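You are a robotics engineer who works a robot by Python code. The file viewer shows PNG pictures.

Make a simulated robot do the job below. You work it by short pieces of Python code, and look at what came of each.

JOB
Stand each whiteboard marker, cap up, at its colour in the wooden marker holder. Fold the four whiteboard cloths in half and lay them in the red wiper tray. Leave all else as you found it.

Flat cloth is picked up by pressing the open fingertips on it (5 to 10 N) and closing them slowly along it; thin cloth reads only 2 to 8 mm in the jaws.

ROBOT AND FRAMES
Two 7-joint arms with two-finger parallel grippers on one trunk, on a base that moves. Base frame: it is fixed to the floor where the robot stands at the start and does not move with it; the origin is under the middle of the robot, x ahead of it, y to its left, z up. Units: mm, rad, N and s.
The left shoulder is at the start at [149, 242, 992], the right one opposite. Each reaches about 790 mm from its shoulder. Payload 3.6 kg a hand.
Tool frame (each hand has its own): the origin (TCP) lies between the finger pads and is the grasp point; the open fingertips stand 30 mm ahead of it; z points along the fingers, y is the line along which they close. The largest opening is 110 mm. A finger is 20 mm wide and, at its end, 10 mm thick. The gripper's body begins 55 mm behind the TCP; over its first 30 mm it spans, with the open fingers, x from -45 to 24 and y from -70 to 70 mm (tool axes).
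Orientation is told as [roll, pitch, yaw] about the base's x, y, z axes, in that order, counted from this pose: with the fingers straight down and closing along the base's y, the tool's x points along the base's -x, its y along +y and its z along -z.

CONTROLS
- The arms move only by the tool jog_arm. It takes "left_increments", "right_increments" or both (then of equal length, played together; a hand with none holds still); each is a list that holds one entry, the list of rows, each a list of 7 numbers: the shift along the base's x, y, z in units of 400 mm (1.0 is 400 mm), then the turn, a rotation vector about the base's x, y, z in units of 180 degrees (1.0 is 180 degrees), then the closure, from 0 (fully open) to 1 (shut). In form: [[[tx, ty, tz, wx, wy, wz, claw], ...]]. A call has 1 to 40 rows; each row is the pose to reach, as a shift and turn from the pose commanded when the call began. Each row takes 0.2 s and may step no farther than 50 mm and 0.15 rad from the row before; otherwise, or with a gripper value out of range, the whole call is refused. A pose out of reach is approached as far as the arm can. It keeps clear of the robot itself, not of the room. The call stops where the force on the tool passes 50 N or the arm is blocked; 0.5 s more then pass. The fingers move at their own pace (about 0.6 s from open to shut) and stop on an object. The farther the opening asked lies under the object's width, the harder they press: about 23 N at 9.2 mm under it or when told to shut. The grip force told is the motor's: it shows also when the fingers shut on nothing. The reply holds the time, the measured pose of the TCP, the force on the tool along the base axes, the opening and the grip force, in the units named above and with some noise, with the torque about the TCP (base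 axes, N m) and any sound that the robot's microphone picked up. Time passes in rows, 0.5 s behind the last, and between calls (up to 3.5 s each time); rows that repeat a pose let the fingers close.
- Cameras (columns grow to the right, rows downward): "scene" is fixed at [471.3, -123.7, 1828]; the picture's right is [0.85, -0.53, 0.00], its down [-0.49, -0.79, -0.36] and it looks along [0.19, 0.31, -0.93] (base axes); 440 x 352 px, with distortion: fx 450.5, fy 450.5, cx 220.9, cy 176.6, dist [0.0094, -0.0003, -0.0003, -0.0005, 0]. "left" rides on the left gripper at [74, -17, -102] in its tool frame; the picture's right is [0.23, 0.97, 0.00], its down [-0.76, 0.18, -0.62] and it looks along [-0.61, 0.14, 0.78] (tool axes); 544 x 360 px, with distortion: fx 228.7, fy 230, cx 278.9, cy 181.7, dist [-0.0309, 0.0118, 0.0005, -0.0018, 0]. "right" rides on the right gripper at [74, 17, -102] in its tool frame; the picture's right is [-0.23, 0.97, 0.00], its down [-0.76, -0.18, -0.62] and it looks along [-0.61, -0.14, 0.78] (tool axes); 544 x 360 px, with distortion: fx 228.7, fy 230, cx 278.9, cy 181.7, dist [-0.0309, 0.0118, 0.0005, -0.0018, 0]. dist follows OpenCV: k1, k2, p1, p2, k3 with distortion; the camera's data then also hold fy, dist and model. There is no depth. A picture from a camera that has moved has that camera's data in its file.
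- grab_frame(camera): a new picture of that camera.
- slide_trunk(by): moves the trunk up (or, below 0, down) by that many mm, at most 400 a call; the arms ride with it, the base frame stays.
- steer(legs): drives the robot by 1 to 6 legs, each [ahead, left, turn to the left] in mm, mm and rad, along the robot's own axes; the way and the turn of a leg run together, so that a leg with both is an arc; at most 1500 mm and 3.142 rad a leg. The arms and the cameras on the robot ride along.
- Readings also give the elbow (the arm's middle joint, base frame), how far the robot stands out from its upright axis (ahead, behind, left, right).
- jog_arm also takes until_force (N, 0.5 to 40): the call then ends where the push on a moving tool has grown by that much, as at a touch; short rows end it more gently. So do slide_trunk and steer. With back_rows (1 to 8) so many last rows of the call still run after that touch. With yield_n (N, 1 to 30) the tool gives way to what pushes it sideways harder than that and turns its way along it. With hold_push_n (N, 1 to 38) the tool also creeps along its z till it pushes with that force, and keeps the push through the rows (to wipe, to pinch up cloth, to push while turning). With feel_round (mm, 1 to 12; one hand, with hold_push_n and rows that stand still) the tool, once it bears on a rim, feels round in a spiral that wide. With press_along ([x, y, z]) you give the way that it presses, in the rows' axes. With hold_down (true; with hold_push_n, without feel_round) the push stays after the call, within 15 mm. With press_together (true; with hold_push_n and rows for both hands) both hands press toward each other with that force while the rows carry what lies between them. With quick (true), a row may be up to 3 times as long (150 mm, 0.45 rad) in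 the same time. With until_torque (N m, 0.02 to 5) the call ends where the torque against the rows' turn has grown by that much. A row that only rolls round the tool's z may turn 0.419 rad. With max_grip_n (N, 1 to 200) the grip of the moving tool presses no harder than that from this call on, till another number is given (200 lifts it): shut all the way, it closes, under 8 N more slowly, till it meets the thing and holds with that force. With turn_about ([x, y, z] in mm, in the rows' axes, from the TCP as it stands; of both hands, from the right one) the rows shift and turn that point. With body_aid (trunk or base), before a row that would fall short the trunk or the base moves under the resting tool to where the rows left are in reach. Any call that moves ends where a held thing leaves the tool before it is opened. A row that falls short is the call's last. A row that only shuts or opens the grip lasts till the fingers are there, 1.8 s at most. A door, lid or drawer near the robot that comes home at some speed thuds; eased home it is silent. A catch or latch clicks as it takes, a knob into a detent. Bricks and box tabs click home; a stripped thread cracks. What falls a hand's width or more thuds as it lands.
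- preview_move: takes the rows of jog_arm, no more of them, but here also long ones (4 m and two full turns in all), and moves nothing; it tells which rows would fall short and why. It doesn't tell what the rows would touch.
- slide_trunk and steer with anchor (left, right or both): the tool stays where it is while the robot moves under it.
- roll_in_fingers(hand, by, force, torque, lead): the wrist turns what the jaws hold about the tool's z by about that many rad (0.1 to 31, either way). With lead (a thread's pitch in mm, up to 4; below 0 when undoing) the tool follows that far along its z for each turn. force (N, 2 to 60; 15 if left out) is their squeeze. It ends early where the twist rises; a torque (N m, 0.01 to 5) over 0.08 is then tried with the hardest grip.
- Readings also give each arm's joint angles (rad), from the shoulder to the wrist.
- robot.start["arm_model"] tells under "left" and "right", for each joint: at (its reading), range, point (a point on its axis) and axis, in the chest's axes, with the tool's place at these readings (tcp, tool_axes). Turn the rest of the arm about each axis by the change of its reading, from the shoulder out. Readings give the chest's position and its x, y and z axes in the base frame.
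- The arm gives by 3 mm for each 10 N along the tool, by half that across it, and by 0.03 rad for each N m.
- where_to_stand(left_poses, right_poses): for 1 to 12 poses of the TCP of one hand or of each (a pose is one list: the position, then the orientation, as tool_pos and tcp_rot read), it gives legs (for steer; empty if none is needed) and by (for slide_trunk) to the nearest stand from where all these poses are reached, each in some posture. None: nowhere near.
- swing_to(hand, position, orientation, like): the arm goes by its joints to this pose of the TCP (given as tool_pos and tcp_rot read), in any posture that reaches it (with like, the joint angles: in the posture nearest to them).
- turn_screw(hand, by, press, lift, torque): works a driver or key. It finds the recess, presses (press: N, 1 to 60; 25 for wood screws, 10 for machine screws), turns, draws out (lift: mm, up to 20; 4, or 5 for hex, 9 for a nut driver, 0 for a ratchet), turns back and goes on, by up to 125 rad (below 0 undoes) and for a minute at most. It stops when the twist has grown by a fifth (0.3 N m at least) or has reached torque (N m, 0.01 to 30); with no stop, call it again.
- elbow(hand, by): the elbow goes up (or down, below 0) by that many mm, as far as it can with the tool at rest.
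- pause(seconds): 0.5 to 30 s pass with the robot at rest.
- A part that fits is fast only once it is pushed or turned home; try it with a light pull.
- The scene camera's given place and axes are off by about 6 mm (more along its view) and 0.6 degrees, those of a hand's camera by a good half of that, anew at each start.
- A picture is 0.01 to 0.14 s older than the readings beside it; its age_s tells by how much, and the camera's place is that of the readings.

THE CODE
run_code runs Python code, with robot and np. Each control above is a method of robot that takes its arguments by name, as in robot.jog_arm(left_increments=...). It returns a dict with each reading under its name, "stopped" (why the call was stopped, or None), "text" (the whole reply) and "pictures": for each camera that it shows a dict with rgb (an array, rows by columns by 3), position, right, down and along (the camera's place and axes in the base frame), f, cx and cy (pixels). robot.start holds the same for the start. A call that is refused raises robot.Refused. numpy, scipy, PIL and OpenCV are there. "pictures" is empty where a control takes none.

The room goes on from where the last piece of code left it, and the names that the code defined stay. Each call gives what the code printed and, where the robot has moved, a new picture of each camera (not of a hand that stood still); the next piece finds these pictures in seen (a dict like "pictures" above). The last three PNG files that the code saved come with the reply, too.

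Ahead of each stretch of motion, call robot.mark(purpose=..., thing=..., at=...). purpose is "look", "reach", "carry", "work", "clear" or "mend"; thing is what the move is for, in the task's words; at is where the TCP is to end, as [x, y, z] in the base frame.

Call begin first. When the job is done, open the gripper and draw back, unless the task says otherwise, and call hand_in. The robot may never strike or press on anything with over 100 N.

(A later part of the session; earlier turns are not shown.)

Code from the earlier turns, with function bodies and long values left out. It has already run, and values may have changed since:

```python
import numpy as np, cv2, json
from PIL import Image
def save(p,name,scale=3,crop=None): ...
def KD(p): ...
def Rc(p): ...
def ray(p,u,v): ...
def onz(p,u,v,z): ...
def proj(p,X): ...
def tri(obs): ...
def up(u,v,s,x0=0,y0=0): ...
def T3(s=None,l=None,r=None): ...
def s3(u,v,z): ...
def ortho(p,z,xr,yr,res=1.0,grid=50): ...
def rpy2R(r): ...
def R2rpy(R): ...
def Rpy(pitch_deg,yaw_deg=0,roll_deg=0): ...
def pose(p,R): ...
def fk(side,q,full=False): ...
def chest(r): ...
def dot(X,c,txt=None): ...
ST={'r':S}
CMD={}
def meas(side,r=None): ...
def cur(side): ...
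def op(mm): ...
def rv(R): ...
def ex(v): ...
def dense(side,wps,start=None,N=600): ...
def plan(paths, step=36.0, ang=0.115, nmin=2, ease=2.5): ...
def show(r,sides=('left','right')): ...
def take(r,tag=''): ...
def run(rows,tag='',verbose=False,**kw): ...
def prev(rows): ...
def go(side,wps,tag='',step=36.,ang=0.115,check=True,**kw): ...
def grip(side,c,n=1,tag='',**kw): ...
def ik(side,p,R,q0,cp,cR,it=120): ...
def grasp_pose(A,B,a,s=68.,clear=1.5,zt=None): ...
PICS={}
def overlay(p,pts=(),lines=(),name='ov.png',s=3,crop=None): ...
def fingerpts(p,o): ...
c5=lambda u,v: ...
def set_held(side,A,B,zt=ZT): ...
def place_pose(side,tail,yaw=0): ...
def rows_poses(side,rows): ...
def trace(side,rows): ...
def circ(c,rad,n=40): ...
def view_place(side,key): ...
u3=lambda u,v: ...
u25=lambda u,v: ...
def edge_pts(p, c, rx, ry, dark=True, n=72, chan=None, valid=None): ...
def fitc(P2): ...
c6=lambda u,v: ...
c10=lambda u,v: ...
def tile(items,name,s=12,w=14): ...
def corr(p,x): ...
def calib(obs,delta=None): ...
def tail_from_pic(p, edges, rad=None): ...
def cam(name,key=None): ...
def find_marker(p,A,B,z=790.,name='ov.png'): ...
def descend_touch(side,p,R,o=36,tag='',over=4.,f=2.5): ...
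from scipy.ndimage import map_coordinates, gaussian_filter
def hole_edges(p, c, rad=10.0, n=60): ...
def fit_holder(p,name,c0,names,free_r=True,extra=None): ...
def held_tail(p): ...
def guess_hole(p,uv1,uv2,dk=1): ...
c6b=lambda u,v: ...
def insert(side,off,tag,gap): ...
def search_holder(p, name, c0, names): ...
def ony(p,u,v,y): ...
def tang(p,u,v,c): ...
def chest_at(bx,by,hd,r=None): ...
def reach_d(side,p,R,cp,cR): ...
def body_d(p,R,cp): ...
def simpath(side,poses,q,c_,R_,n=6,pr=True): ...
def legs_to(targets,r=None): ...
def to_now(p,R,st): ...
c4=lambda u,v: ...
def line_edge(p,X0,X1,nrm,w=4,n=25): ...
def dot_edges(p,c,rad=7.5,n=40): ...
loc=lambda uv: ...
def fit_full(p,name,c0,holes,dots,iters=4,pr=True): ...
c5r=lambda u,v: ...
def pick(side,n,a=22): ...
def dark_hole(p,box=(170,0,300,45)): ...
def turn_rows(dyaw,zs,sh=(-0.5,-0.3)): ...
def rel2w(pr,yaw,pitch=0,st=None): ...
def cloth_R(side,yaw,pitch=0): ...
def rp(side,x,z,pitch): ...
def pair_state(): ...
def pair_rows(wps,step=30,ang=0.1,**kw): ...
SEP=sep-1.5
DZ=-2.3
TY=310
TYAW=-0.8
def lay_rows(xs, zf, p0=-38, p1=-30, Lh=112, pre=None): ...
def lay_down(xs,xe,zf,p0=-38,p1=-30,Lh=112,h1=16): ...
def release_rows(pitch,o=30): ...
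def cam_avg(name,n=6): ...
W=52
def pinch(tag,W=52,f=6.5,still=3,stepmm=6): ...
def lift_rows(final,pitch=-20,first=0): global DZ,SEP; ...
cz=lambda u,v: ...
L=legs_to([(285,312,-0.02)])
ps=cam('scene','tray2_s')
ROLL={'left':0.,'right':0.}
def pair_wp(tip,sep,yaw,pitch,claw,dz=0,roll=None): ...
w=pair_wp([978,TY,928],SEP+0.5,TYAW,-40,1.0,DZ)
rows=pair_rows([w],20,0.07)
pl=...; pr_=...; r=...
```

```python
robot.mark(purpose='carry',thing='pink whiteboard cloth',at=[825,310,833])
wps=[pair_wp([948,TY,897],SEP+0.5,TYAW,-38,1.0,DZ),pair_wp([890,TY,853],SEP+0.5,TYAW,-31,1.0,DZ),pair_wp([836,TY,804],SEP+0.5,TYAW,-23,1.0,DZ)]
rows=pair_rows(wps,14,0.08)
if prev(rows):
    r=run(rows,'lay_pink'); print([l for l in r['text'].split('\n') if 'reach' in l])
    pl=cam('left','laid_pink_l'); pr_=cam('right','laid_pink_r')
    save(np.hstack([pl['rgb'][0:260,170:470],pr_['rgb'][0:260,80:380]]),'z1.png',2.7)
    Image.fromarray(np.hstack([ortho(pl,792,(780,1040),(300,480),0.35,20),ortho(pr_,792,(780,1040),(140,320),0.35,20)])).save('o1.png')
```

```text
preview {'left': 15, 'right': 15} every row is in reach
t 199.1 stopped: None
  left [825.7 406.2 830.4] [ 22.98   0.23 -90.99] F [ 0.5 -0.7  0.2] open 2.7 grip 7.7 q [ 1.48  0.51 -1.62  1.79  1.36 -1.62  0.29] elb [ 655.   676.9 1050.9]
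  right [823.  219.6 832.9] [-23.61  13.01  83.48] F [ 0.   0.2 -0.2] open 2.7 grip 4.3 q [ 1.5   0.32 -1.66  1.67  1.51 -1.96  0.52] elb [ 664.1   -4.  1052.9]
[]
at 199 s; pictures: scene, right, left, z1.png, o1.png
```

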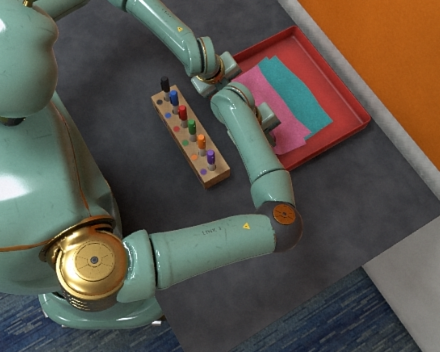

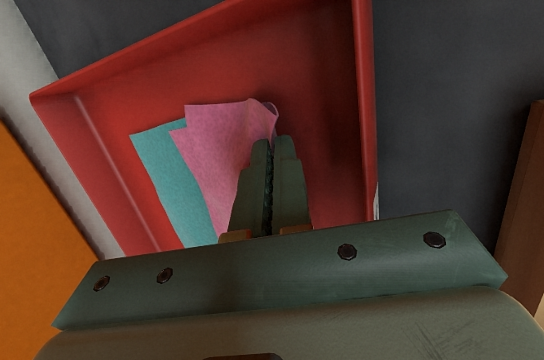

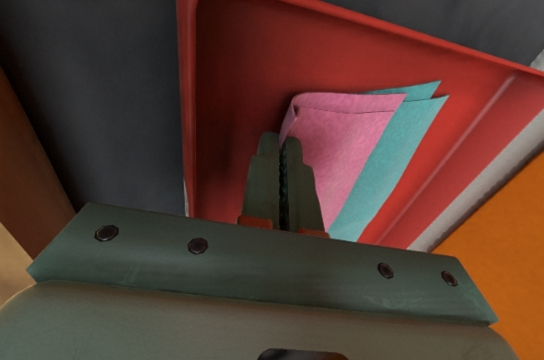

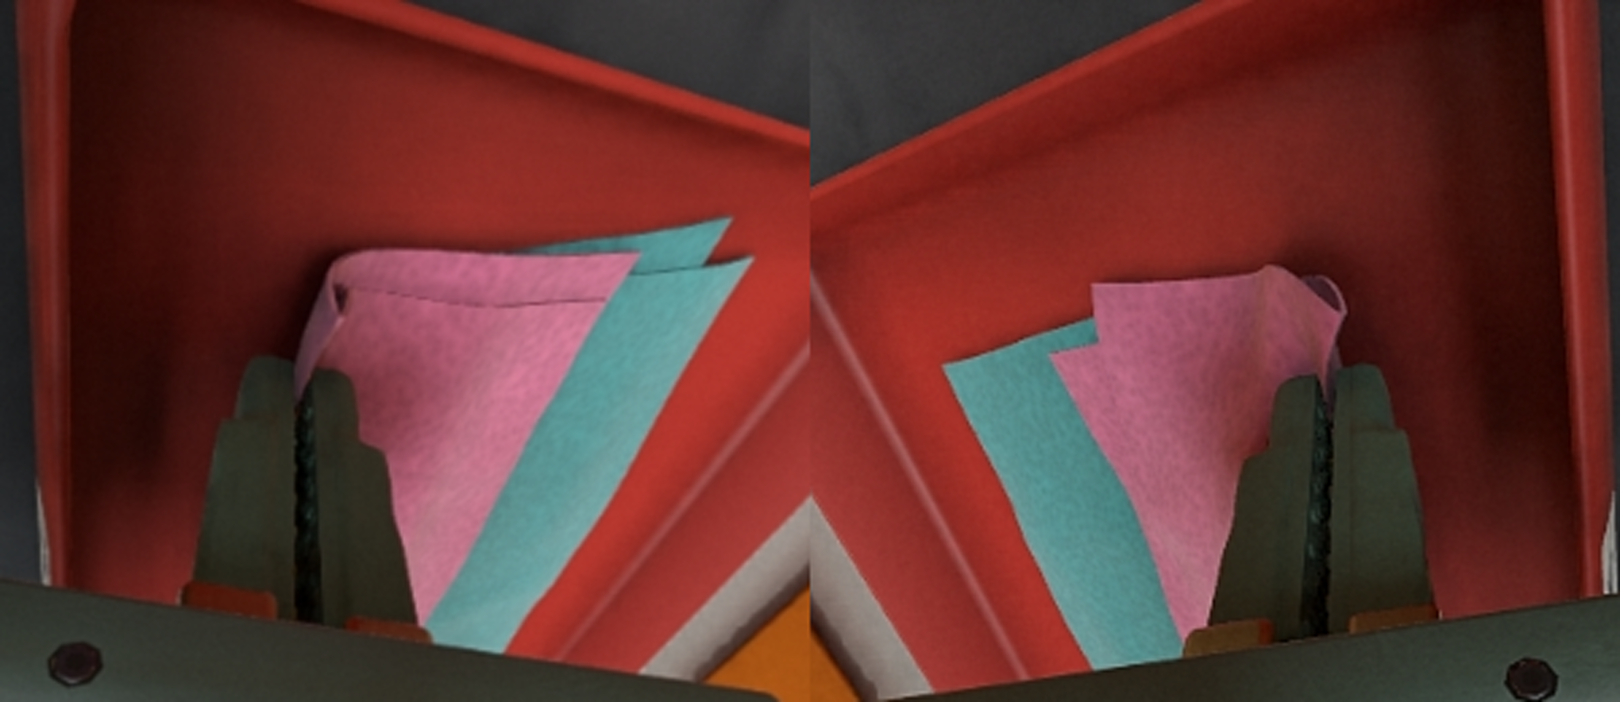

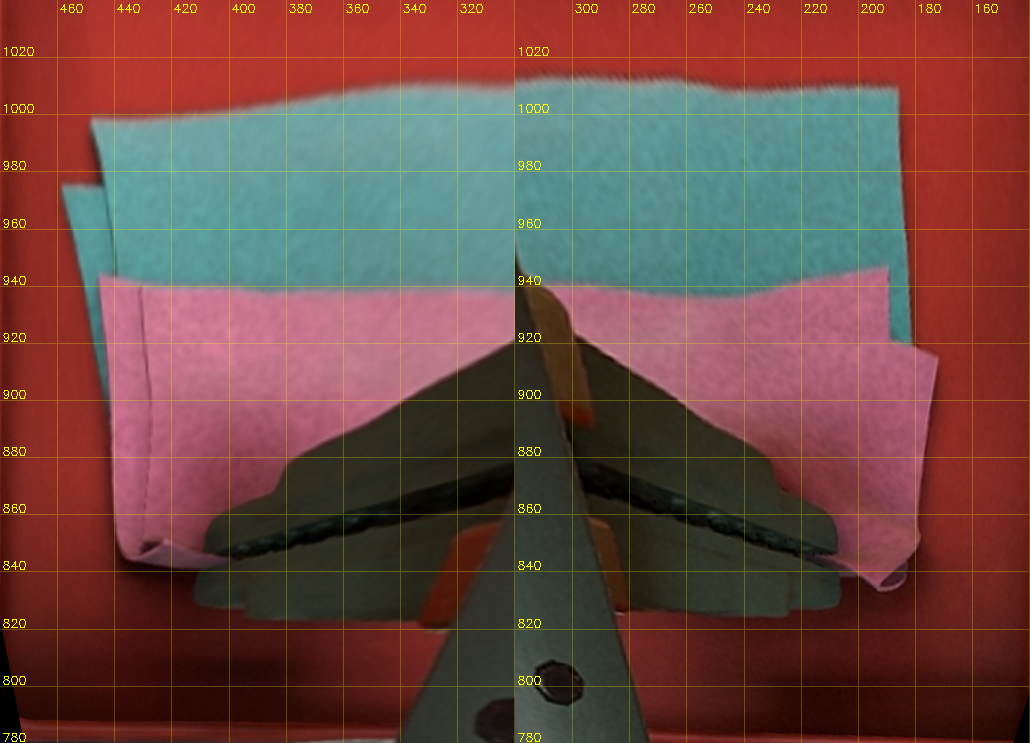

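```python
robot.mark(purpose='clear',thing='pink whiteboard cloth',at=[830,310,935])
def release_near(o=26):
    out=[]
    for w,dx,dz in [(13,0,0),(o,0,1),(o,-1,5),(o,-3,14),(o+2,-5,32),(o+10,-4,58),(o+20,0,84),(W,4,100)]:
        out.append([dx/400,0,dz/400,0,0,0,op(w)])
    return out
rr=release_near(); Rr=cur('right')[1]; back=rv(cloth_R('right',TYAW,-23)@Rr.T)/np.pi
rows={'left':rr,'right':[[*x[:3],*(float(v) for v in back*f_),x[6]] for x,f_ in zip(rr,[0,0,0,0,0.15,0.5,0.85,1])]}
ROLL['right']=0
if prev(rows):
    r=run(rows,'rel_pink')
    pl=cam('left','rel_pink_l'); pr_=cam('right','rel_pink_r'); ps=cam('scene')
    Image.fromarray(np.hstack([ortho(pl,792,(780,1040),(240,480),0.35,20),ortho(pr_,792,(780,1040),(140,380),0.35,20)])).save('o1.png')
    save(np.hstack([pl['rgb'][0:260,170:470],pr_['rgb'][0:260,80:380]]),'z1.png',2.7)
```

```text
preview {'left': 8, 'right': 8} every row is in reach
t 201.4 stopped: None
  left [829.7 406.2 930.2] [ 22.98  -0.11 -90.64] F [ 0.7 -0.4  0.1] open 51.7 grip 0.0 q [ 1.68  0.53 -1.55  1.87  1.65 -1.78  0.34] elb [ 664.   682.1 1108.9]
  right [827.3 219.9 932.6] [-23.09  -0.11  89.32] F [ 0.4 -0.1 -0.2] open 51.7 grip 0.0 q [ 1.61  0.48 -1.47  1.84  1.65 -1.87  0.36] elb [ 655.9  -52.1 1093.3]
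at 201 s; pictures: scene, right, left, o1.png, z1.png
```

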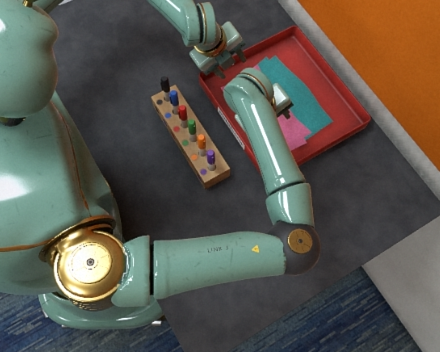

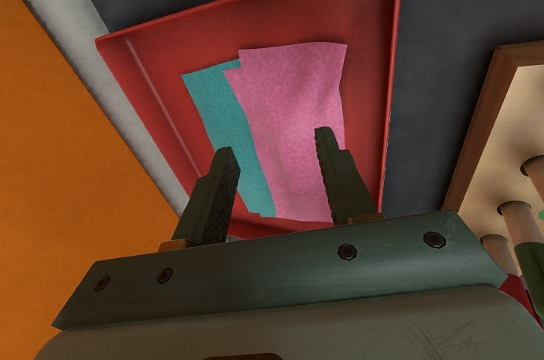

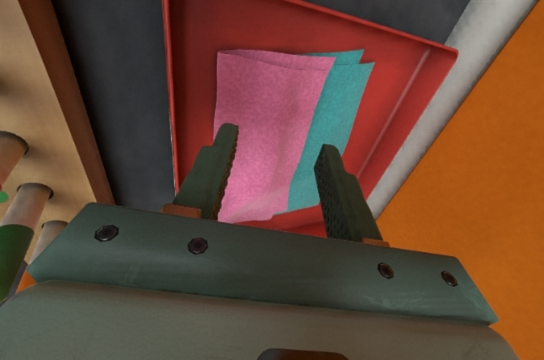

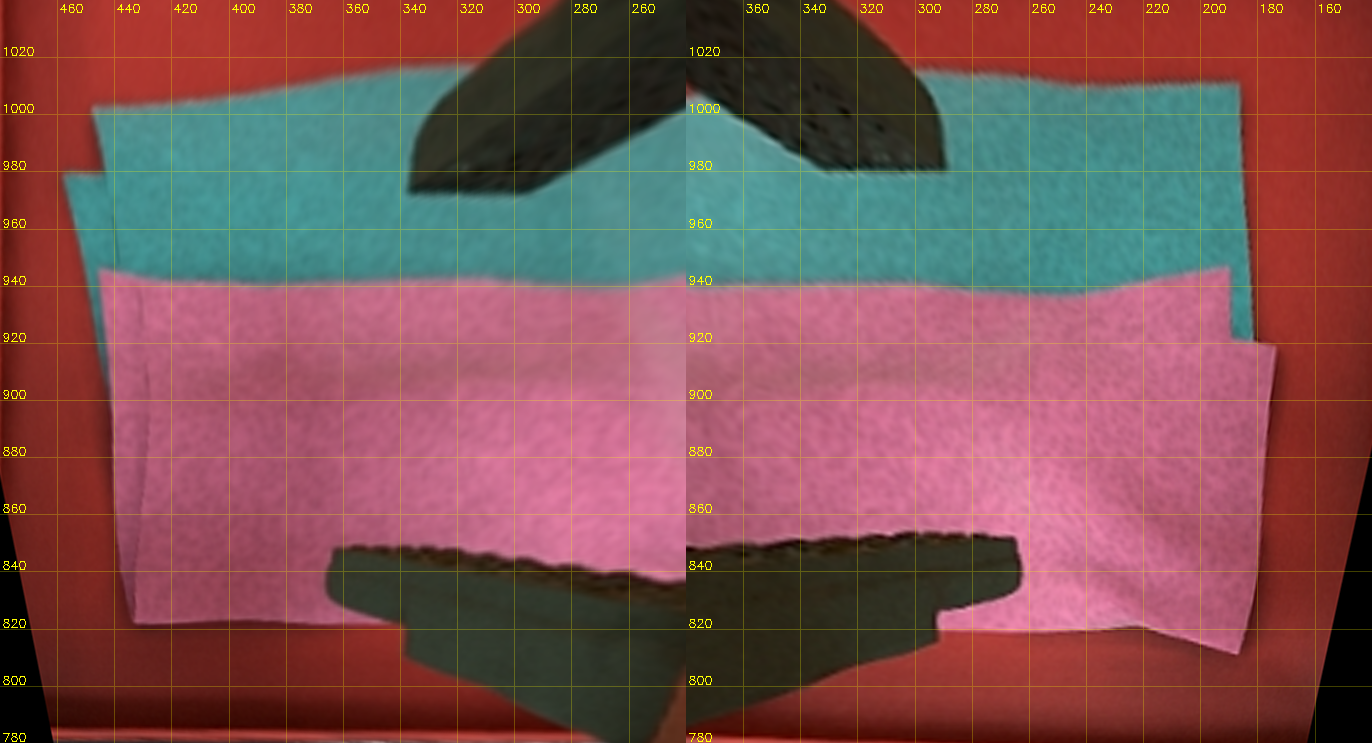

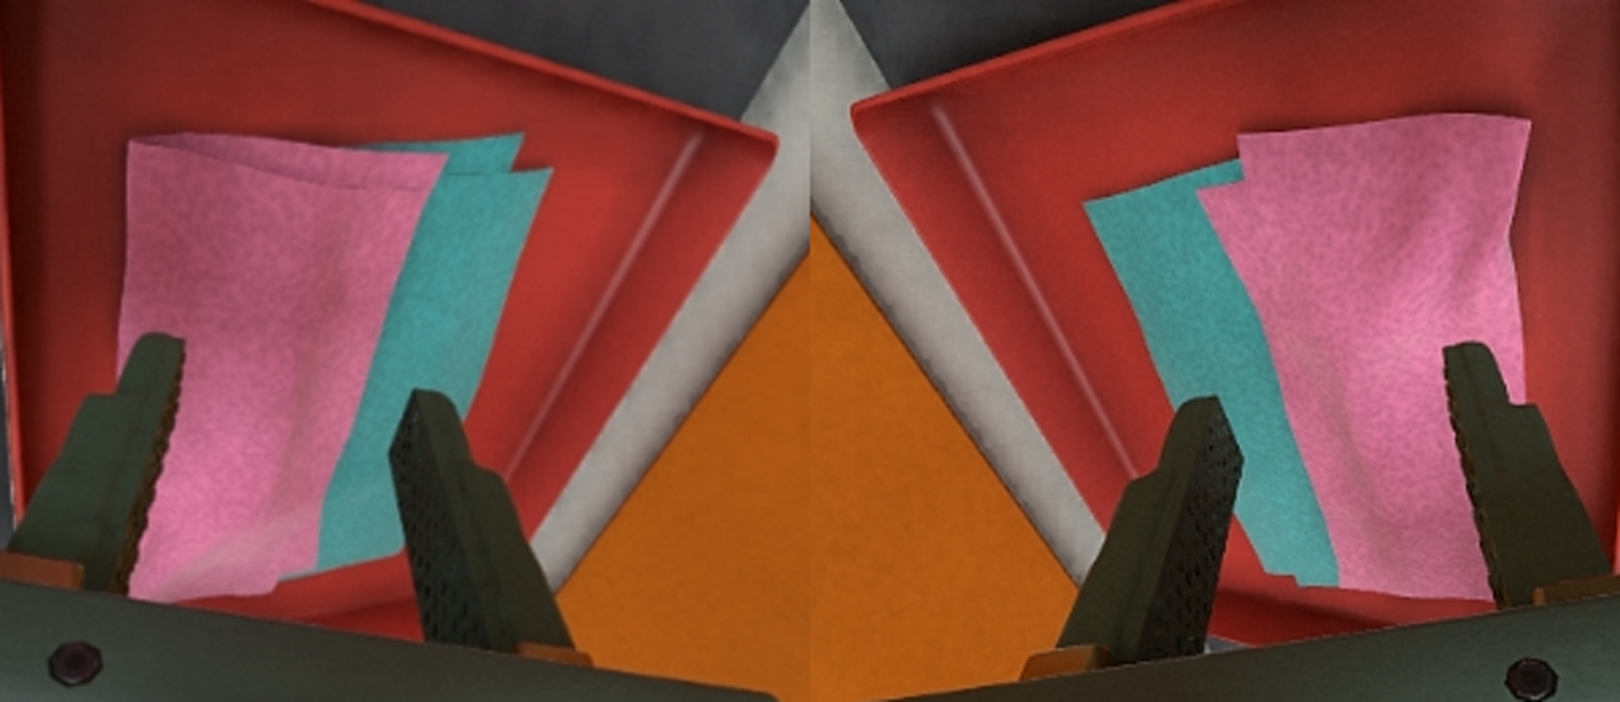

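```python
robot.mark(purpose='mend',thing='pink whiteboard cloth',at=[925,198,822])
Rm=cloth_R('right',0,-10); tip=np.array([904,189,806.])
r=go('right',[(tip+[-22,8,40]-Rm[:,2]*30,cloth_R('right',0,-14),op(14)),(tip-Rm[:,2]*30,Rm,op(4))],'mend_hover',step=24)
pa=cam('right','mend0')
d=np.array([8.5,3.5,0])
rr=[[0,0,0,0,0,0,op(4)]]*3+[[*(float(x) for x in d*f_/400),0,0,0,op(4)] for f_ in (0.3,0.65,1)]
r=run({'right':rr},'mend_slide1',hold_push_n=2.0); print(r.get('right_mean force'))
pb=cam('right','mend1')
Image.fromarray(np.hstack([ortho(pa,792,(790,1030),(140,300),0.3,20),ortho(pb,792,(790,1030),(140,300),0.3,20)])).save('o1.png')
save(np.hstack([pa['rgb'][20:240,130:430],pb['rgb'][20:240,130:430]]),'z1.png',2.7)
```

```text
preview {'right': 8} every row is in reach
t 203.6 stopped: None
  right [898.9 188.6 835.8] [-9.97 -0.29 90.18] F [0.1 0.  0.1] open 3.0 grip 0.2 q [ 1.45  0.35 -1.41  1.26  1.66 -1.69 -0.18] elb [ 659.   -14.  1044.9]
t 205.2 stopped: None
  right [907.9 191.7 831.3] [-9.97 -0.29 90.18] F [ 0.1 -0.1  0. ] open 3.0 grip 0.1 q [ 1.45  0.32 -1.4   1.19  1.65 -1.67 -0.22] elb [ 661.    -4.1 1044.2]
None
at 205 s; pictures: scene, right, o1.png, z1.png
```

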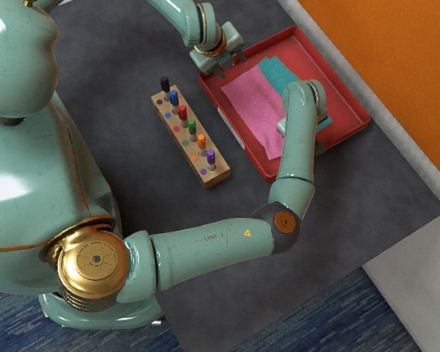

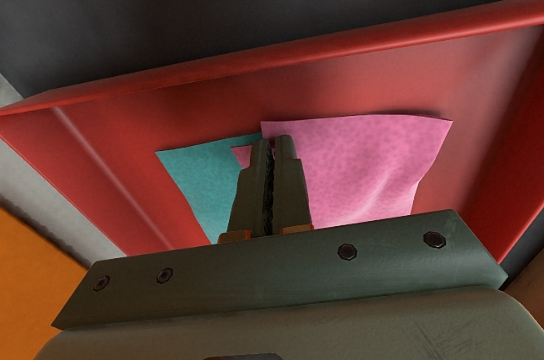

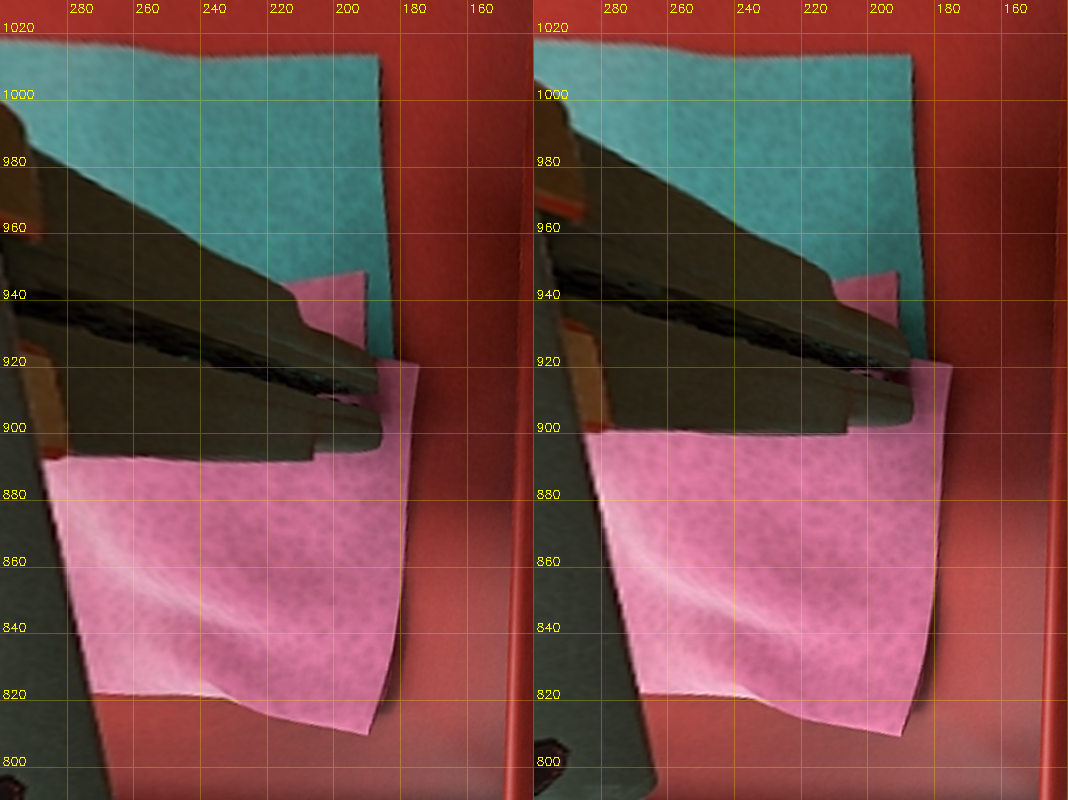

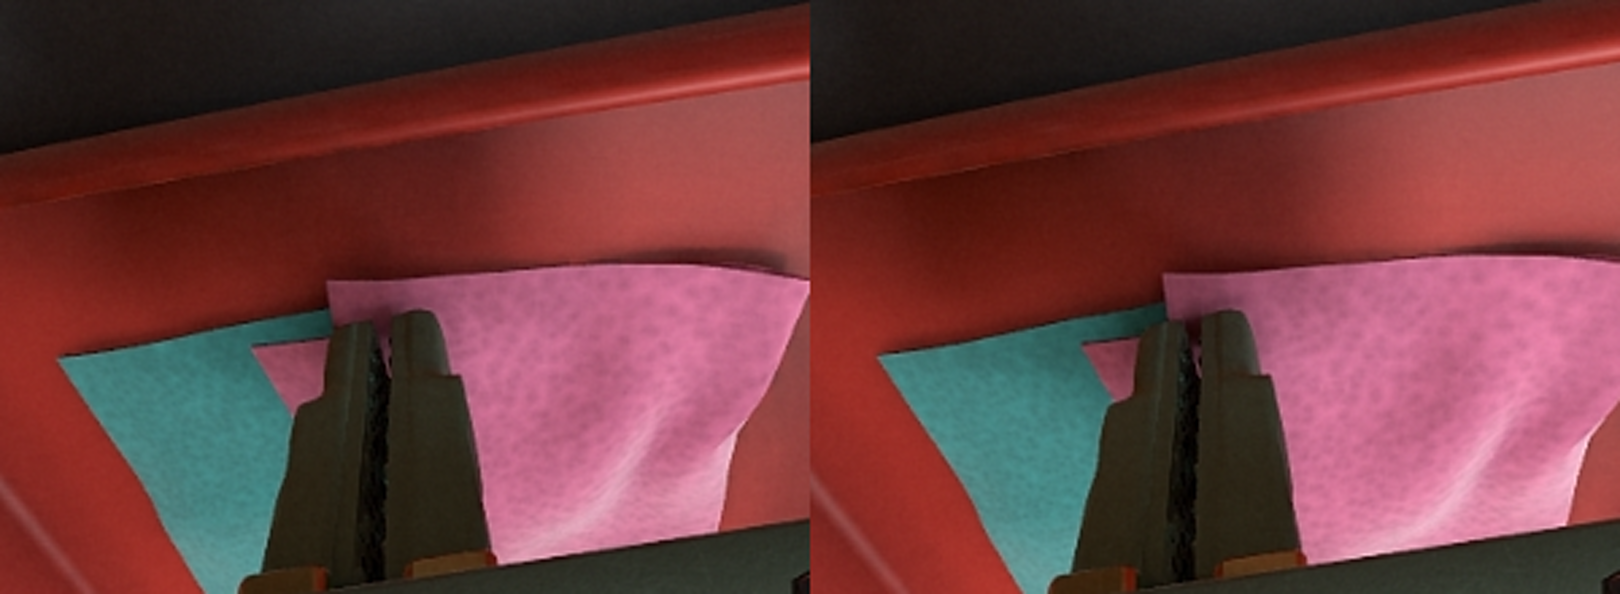

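```python
rr=[[dx/400,dy/400,-z/400,0,0,0,op(4)] for dx,dy,z in [(-6,-1,2),(-8,-2,5),(-8,-2,8),(-8,-2,10),(-8,-2,12),(-8,-2,14),(-8,-2,16),(-8,-2,18)]]
r=robot.jog_arm(right_increments=[rr],until_force=1.5); take(r,'mend_touch'); CMD.pop('right',None); show(r,('right',))
pa=cam('right','mend0')
rr=[[0,0,0,0,0,0,op(4)]]+[[*(float(x) for x in d*f_/400),0,0,0,op(4)] for f_ in (0.3,0.65,1)]
if r['stopped']:
    r=run({'right':rr},'mend_slide1',hold_push_n=1.8)
pb=cam('right','mend1')
Image.fromarray(np.hstack([ortho(pa,792,(790,1030),(140,300),0.3,20),ortho(pb,792,(790,1030),(140,300),0.3,20)])).save('o1.png')
save(np.hstack([pa['rgb'][20:240,130:430],pb['rgb'][20:240,130:430]]),'z1.png',2.7)
```

```text
t 206.7 stopped: stopped in row 5 (right hand): the force on the tool changed by as much as was asked; the commanded pose now lies on the row's line, as far along as the tool got
  right [899.8 189.2 823.3] [-9.97 -0.29 90.18] F [0.  0.2 0.8] open 3.0 grip 0.2 q [ 1.43  0.34 -1.41  1.23  1.63 -1.66 -0.2 ] elb [ 658.   -11.1 1038. ]
t 207.9 stopped: None
  right [908.7 192.6 823.1] [-9.85 -0.29 90.18] F [-0.2 -0.1  1.2] open 3.0 grip 0.4 q [ 1.43  0.31 -1.4   1.17  1.63 -1.66 -0.23] elb [ 661.1   -1.1 1039.2]
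at 208 s; pictures: scene, right, o1.png, z1.png
```

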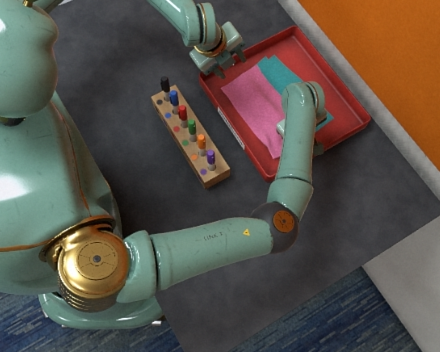

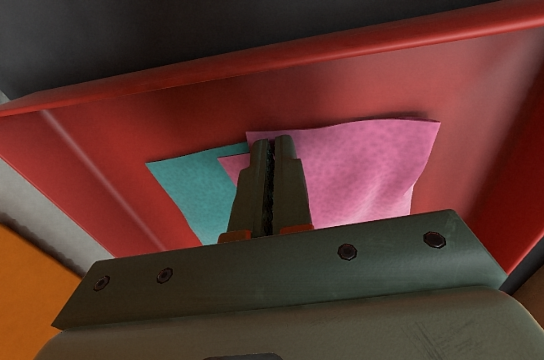

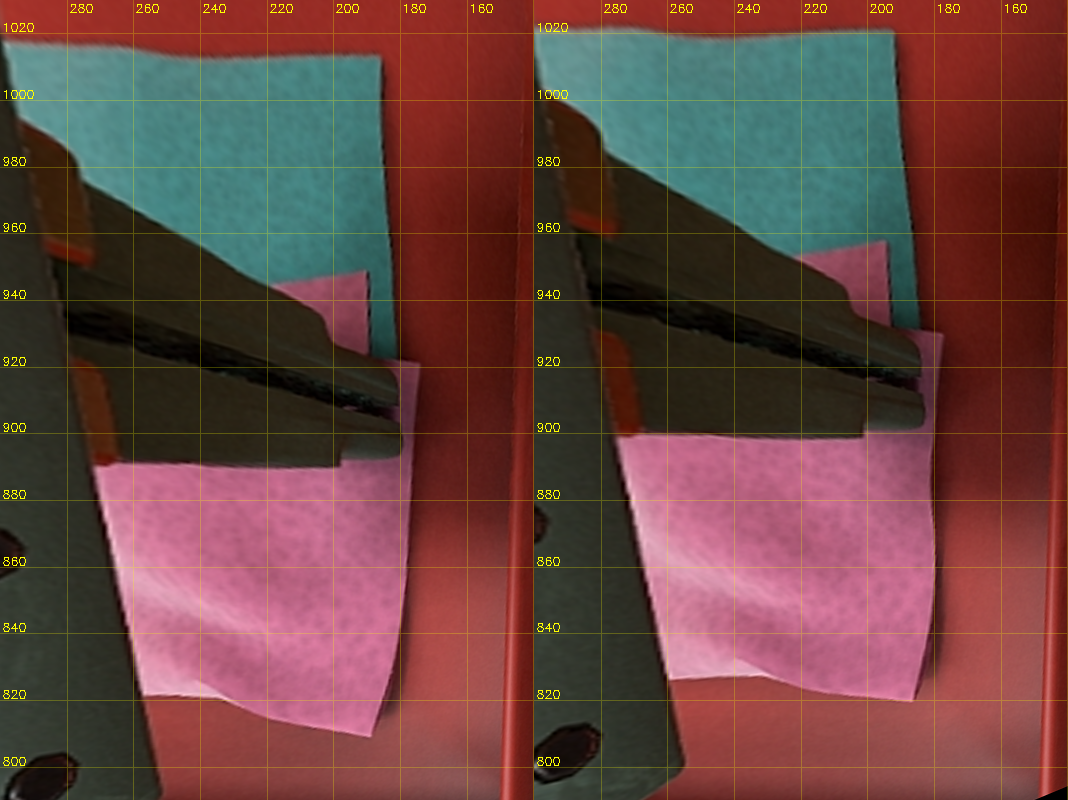

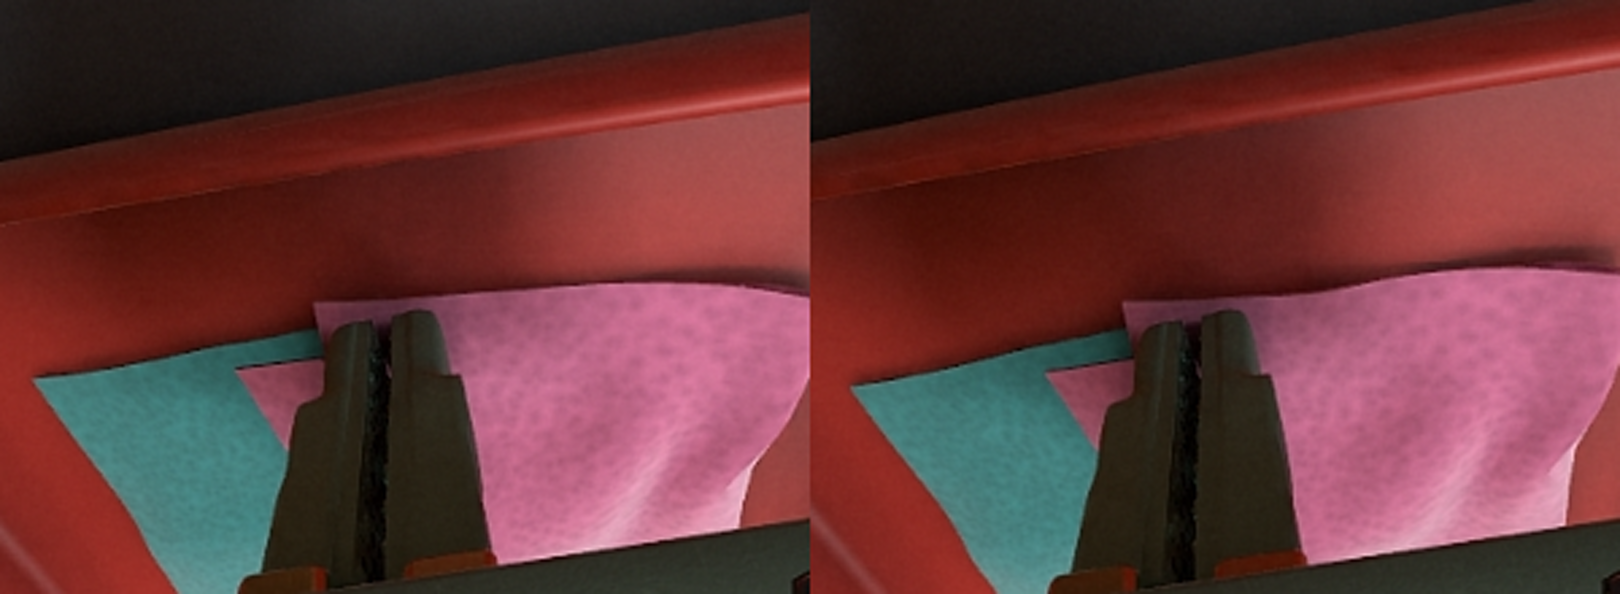

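```python
robot.mark(purpose='clear',thing='pink whiteboard cloth',at=[830,215,960])
pp,RR=cur('right')
pl0,Rl0=cur('left')
w=pair_wp([790,310,960],194,-1.3,-8,op(W))
paths={'right':[(pp+[0,0,30],RR,op(8)),(pp*0.5+w['right'][0]*0.5+[10,0,15],cloth_R('right',-1,-9),op(30)),w['right']],
       'left':[(pl0+[-3,0,6],Rl0,op(W)),(pl0*0.5+w['left'][0]*0.5+[5,0,5],cloth_R('left',-1,-15),op(W)),w['left']]}
rows=plan(paths,28,0.1)
if prev(rows):
    r=run(rows,'clear_pink'); ps=cam('scene'); Image.fromarray(ortho(ps,792,(760,1110),(120,500),0.4)).save('o2.png')
pg=PICS['over_green']
print('table end',onz(pg,*c5r(925,432),781),onz(pg,*c5r(240,595),781))
for z in (700,740,780): print('other table',z,onz(pg,*c5r(918,490),z),onz(pg,*c5r(1035,425),z),onz(pg,*c5r(1440,345),z))
for x in (590,900):
    rr=robot.where_to_stand(left_poses=[pose([x,1145,812],cloth_R('left',-4)),pose([x,1145,1000],cloth_R('left',-4))],right_poses=[pose([x,950,812],cloth_R('right',-4)),pose([x,950,1000],cloth_R('right',-4))]); print(x,rr['text'].replace('\n',' '),ST['r']['robot x, y, heading'])
```

```text
preview {'right': 10, 'left': 10} every row is in reach
t 210.3 stopped: None
  right [783.4 214.2 989.7] [-8.19  0.23 88.64] F [ 0.  -0.3 -0.2] open 50.9 grip 0.0 q [ 1.8   0.49 -1.48  1.83  2.16 -2.01  0.43] elb [ 656.9  -54.9 1148.1]
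  left [788.4 406.3 989.6] [  8.08   0.   -91.1 ] F [ 0.6 -0.6  0.2] open 51.7 grip 0.1 q [ 1.86  0.52 -1.55  1.83  2.15 -1.92  0.36] elb [ 665.   679.1 1162. ]
table end [ 479.68 1306.09  781.  ] [1151.22 1362.72  781.  ]
other table 700 [  91.22 3816.36  700.  ] [  61.36 2482.11  700.  ] [-882.27 2683.42  700.  ]
other table 740 [ 216.31 3041.33  740.  ] [ 192.82 1991.46  740.  ] [-549.68 2149.86  740.  ]
other table 780 [ 341.41 2266.29  780.  ] [ 324.28 1500.81  780.  ] [-217.09 1616.3   780.  ]
590 legs: [[-75.0, 525.0, 0.0]] by: 0.0 [284.4, 312.4, -0.023]
900 legs: [[525.0, 1200.0, 0.0], [0.0, 0.0, -1.047]] by: 0.0 [284.4, 312.4, -0.023]
at 210 s; pictures: scene, right, left, o2.png
```

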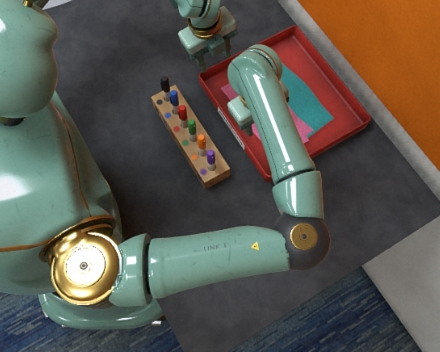

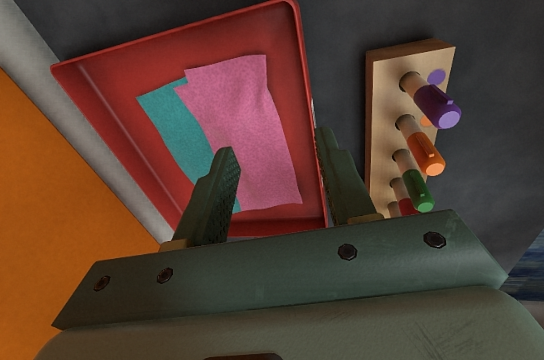

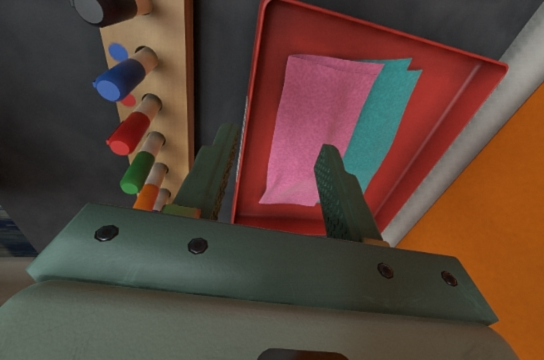

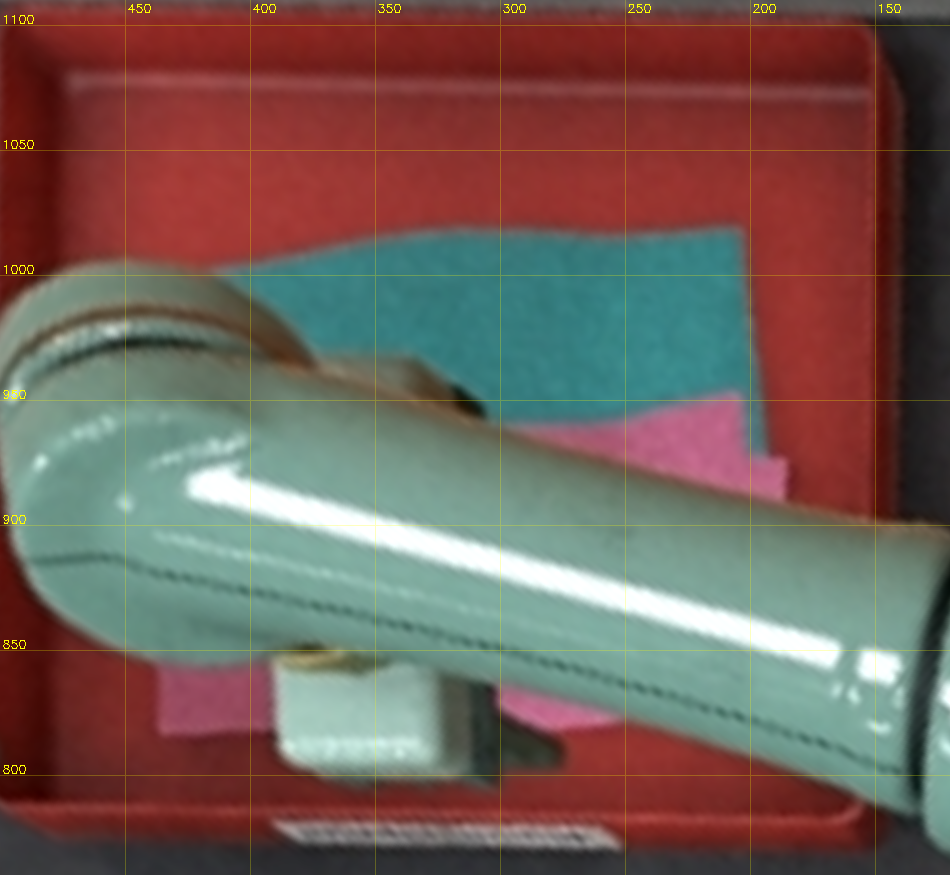

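```python
robot.mark(purpose='reach',thing='grey whiteboard cloth',at=[592,1050,812])
L=legs_to([(160,1040,-0.03)]); print(L)
r=take(robot.steer(legs=L),'drive_grey'); CMD.clear(); show(r); print(r['robot x, y, heading'],r['chest position'])
pl=cam('left','grey_stand_l'); pr_=cam('right','grey_stand_r')
Image.fromarray(np.hstack([ortho(pl,782,(380,1120),(880,1380),0.8),ortho(pr_,782,(380,1120),(880,1480),0.8)])).save('o1.png')
```

```text
[[-143.63575921433107, 724.0498004939166, -0.006999999999999999]]
t 214.8 stopped: None
  left [ 659.  1127.   989.8] [  8.08  -0.11 -91.79] F [ 0.8 -0.3  0.1] open 51.7 grip 0.1 q [ 1.86  0.52 -1.55  1.84  2.15 -1.92  0.36] elb [ 539.9 1401.9 1162.2]
  right [652.4 934.5 989.6] [-8.19  0.17 87.89] F [ 0.   0.1 -0.2] open 50.9 grip 0.1 q [ 1.8   0.49 -1.48  1.83  2.16 -2.01  0.43] elb [ 523.   667.  1147.8]
[156.1, 1041.6, -0.029] [226.3, 1039.7, 1138.2]
at 215 s; pictures: scene, right, left, o1.png
```

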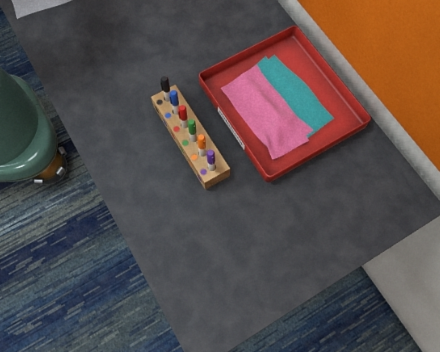

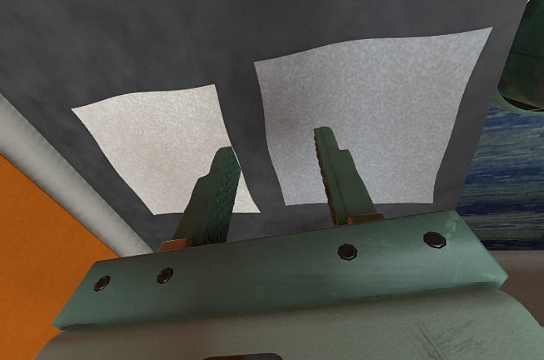

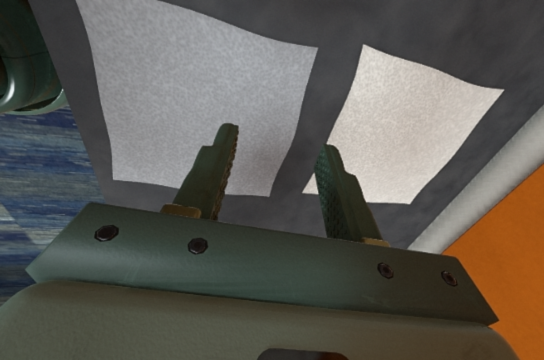

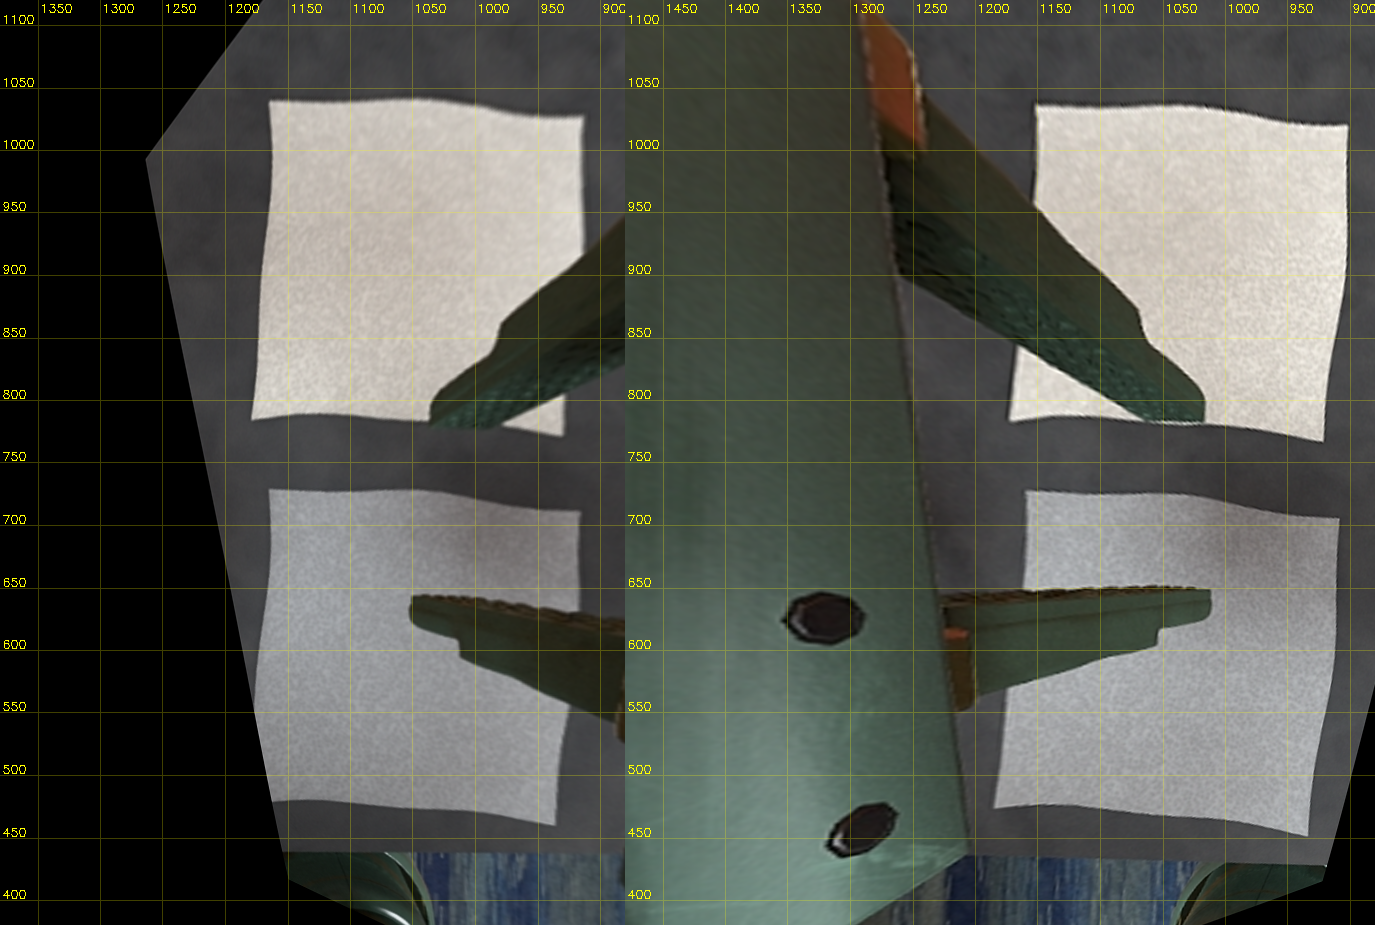

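```python
W=45; PL=np.array([603,1143,0.]); PR=np.array([582,948,0.]); cy=-5.3
paths={'left':[(PL+[10,-2,880],cloth_R('left',cy,-1),op(W)),(PL+[0,0,834],cloth_R('left',cy),op(W))],'right':[(PR+[12,-2,880],cloth_R('right',cy,-1),op(W)),(PR+[0,0,834],cloth_R('right',cy),op(W))]}
rows=plan(paths,28,0.1)
def cloth_edges(p,P,yaw,side,z=782.):
    # far and near edge on lines parallel to the closing axis, and the side edge, relative to the point P
    u=ex([0,0,np.radians(yaw)])@[1,0,0]; v=ex([0,0,np.radians(yaw)])@[0,1 if side=='left' else -1,0]
    I=gaussian_filter(np.asarray(p['rgb'],float),(0.7,0.7,0)); P=np.r_[P[:2],z]; out={}
    def edge(o,d,lo,hi):
        s=np.arange(lo,hi,0.25); uv=proj(p,o+s[:,None]*d); V=np.array([map_coordinates(I[...,k],[uv[:,1],uv[:,0]],order=1,mode='nearest') for k in range(3)]).T
        g=np.linalg.norm(V[6:]-V[:-6],axis=1); return s[np.argmax(g)+3]
    for w in (-10,0,15):
        out[w]=(edge(P+v*w,u,80,150),edge(P+v*w,-u,80,150))
    se=[edge(P+u*x,v,12,55) for x in (-85,-45,45,85)]
    print(side,'far,near',{k:tuple(np.round(x,1).tolist()) for k,x in out.items()},'side',np.round(se,1))
    return np.mean([(a-b)/2 for a,b in out.values()]),np.mean(se),u,v
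if prev(rows):
    r=run(rows,'hover_grey'); print([l for l in r['text'].split('\n') if 'reach' in l])
    pl=cam('left','hover_grey_l'); pr_=cam('right','hover_grey_r')
    Image.fromarray(np.hstack([ortho(pl,782,(430,760),(1020,1220),0.4,25),ortho(pr_,782,(430,760),(880,1080),0.4,25)])).save('o1.png')
    eL=cloth_edges(pl,PL,cy,'left'); eR=cloth_edges(pr_,PR,cy,'right'); print(eL[:2],eR[:2])
```

```text
preview {'left': 9, 'right': 9} every row is in reach
t 217.1 stopped: None
  left [ 602.6 1142.4  834.2] [  0.29   0.11 -95.51] F [ 0.8 -0.5  0.7] open 44.8 grip 0.0 q [ 1.52  0.58 -1.64  1.93  1.84 -1.75  0.27] elb [ 525.2 1418.  1066. ]
  right [581.7 947.5 834.1] [ 0.    0.23 84.57] F [-0.2  0.1  0.2] open 44.8 grip 0.1 q [ 1.47  0.49 -1.59  1.93  1.85 -1.84  0.52] elb [ 511.   668.  1049.8]
[]
left far,near {-10: (126.0, 121.5), 0: (125.5, 123.2), 15: (125.0, 126.2)} side [28.8 30.  27.5 28.8]
right far,near {-10: (129.0, 121.8), 0: (129.0, 123.2), 15: (129.2, 125.2)} side [25.8 28.8 33.2 30. ]
(np.float64(0.9166666666666666), np.float64(28.75)) (np.float64(2.8333333333333335), np.float64(29.4375))
at 217 s; pictures: scene, right, left, o1.png
```

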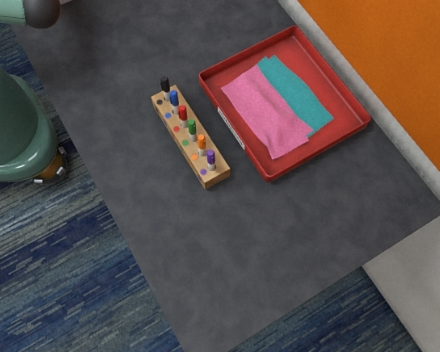

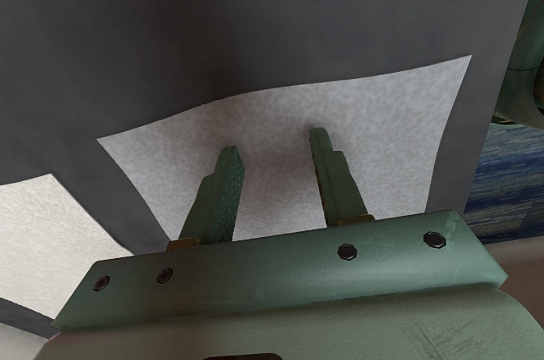

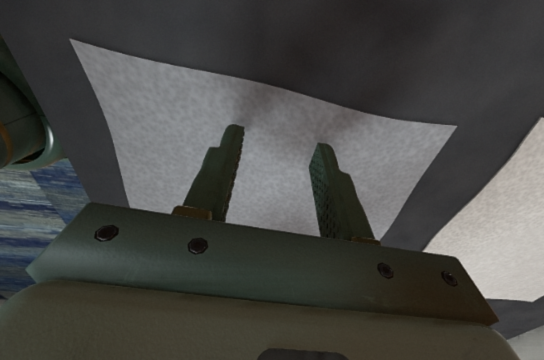

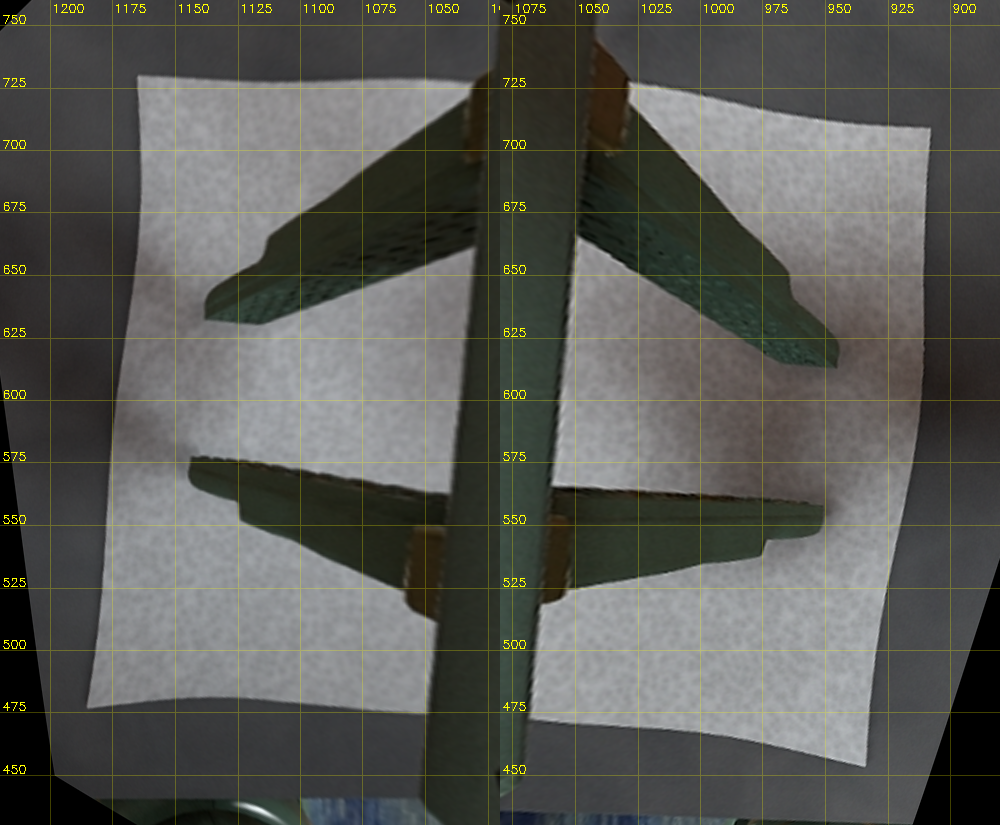

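```python
PL=PL+eL[2]*2.0-eL[3]*1; PR=PR+eR[2]*1.5-eR[3]*1
rows=plan({'left':[(PL+[0,0,814.5],cloth_R('left',cy),op(W))],'right':[(PR+[0,0,816.5],cloth_R('right',cy),op(W))]},16,0.1)
r=run(rows,'down_grey')
robot.mark(purpose='work',thing='grey whiteboard cloth',at=[594,1046,812])
r=pinch('pinch_grey',W=W,f=6.5,still=3,stepmm=6.5)
pl=cam('left','pinch_grey_l'); pr_=cam('right','pinch_grey_r')
save(np.hstack([pl['rgb'][20:240,130:430],pr_['rgb'][20:240,130:430]]),'z1.png',2.7)
Image.fromarray(np.hstack([ortho(pl,782,(430,760),(1020,1220),0.4,25),ortho(pr_,782,(430,760),(880,1080),0.4,25)])).save('o1.png')
eL=cloth_edges(pl,meas('left')[0],cy,'left'); eR=cloth_edges(pr_,meas('right')[0],cy,'right')
```

```text
t 218.2 stopped: None
  left [ 604.7 1141.2  814.5] [  0.29   0.11 -95.51] F [ 1.  -0.6  0.3] open 44.8 grip 0.1 q [ 1.48  0.56 -1.65  1.89  1.78 -1.72  0.24] elb [ 522.9 1414.9 1053.9]
  right [583.5 948.5 816.6] [ 0.    0.23 84.57] F [-0.1  0.2  0. ] open 44.8 grip 0.1 q [ 1.43  0.48 -1.6   1.89  1.79 -1.81  0.49] elb [ 507.9  671.  1037.9]
t 220.8 stopped: None
  left [ 604.5 1141.   811.5] [  0.23   0.23 -95.51] F [0.7 0.1 5.8] open 2.3 grip 21.8 q [ 1.47  0.56 -1.65  1.88  1.78 -1.72  0.24] elb [ 523. 1414. 1052.]
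  right [583.4 949.  813.9] [ 0.23  0.11 84.51] F [-0.9 -1.1  8.9] open 2.3 grip 17.4 q [ 1.42  0.48 -1.6   1.88  1.79 -1.8   0.48] elb [ 508.   672.1 1036. ]
[0.36, -0.04, 5.46] [-0.33, 0.14, 5.52]
left far,near {-10: (105.2, 107.2), 0: (104.5, 109.0), 15: (103.5, 112.0)} side [30.2 31.  26.2 32.2]
right far,near {-10: (109.8, 104.8), 0: (109.5, 105.8), 15: (110.0, 107.5)} side [27.  27.5 30.8 29. ]
at 221 s; pictures: scene, right, left, z1.png, o1.png
```

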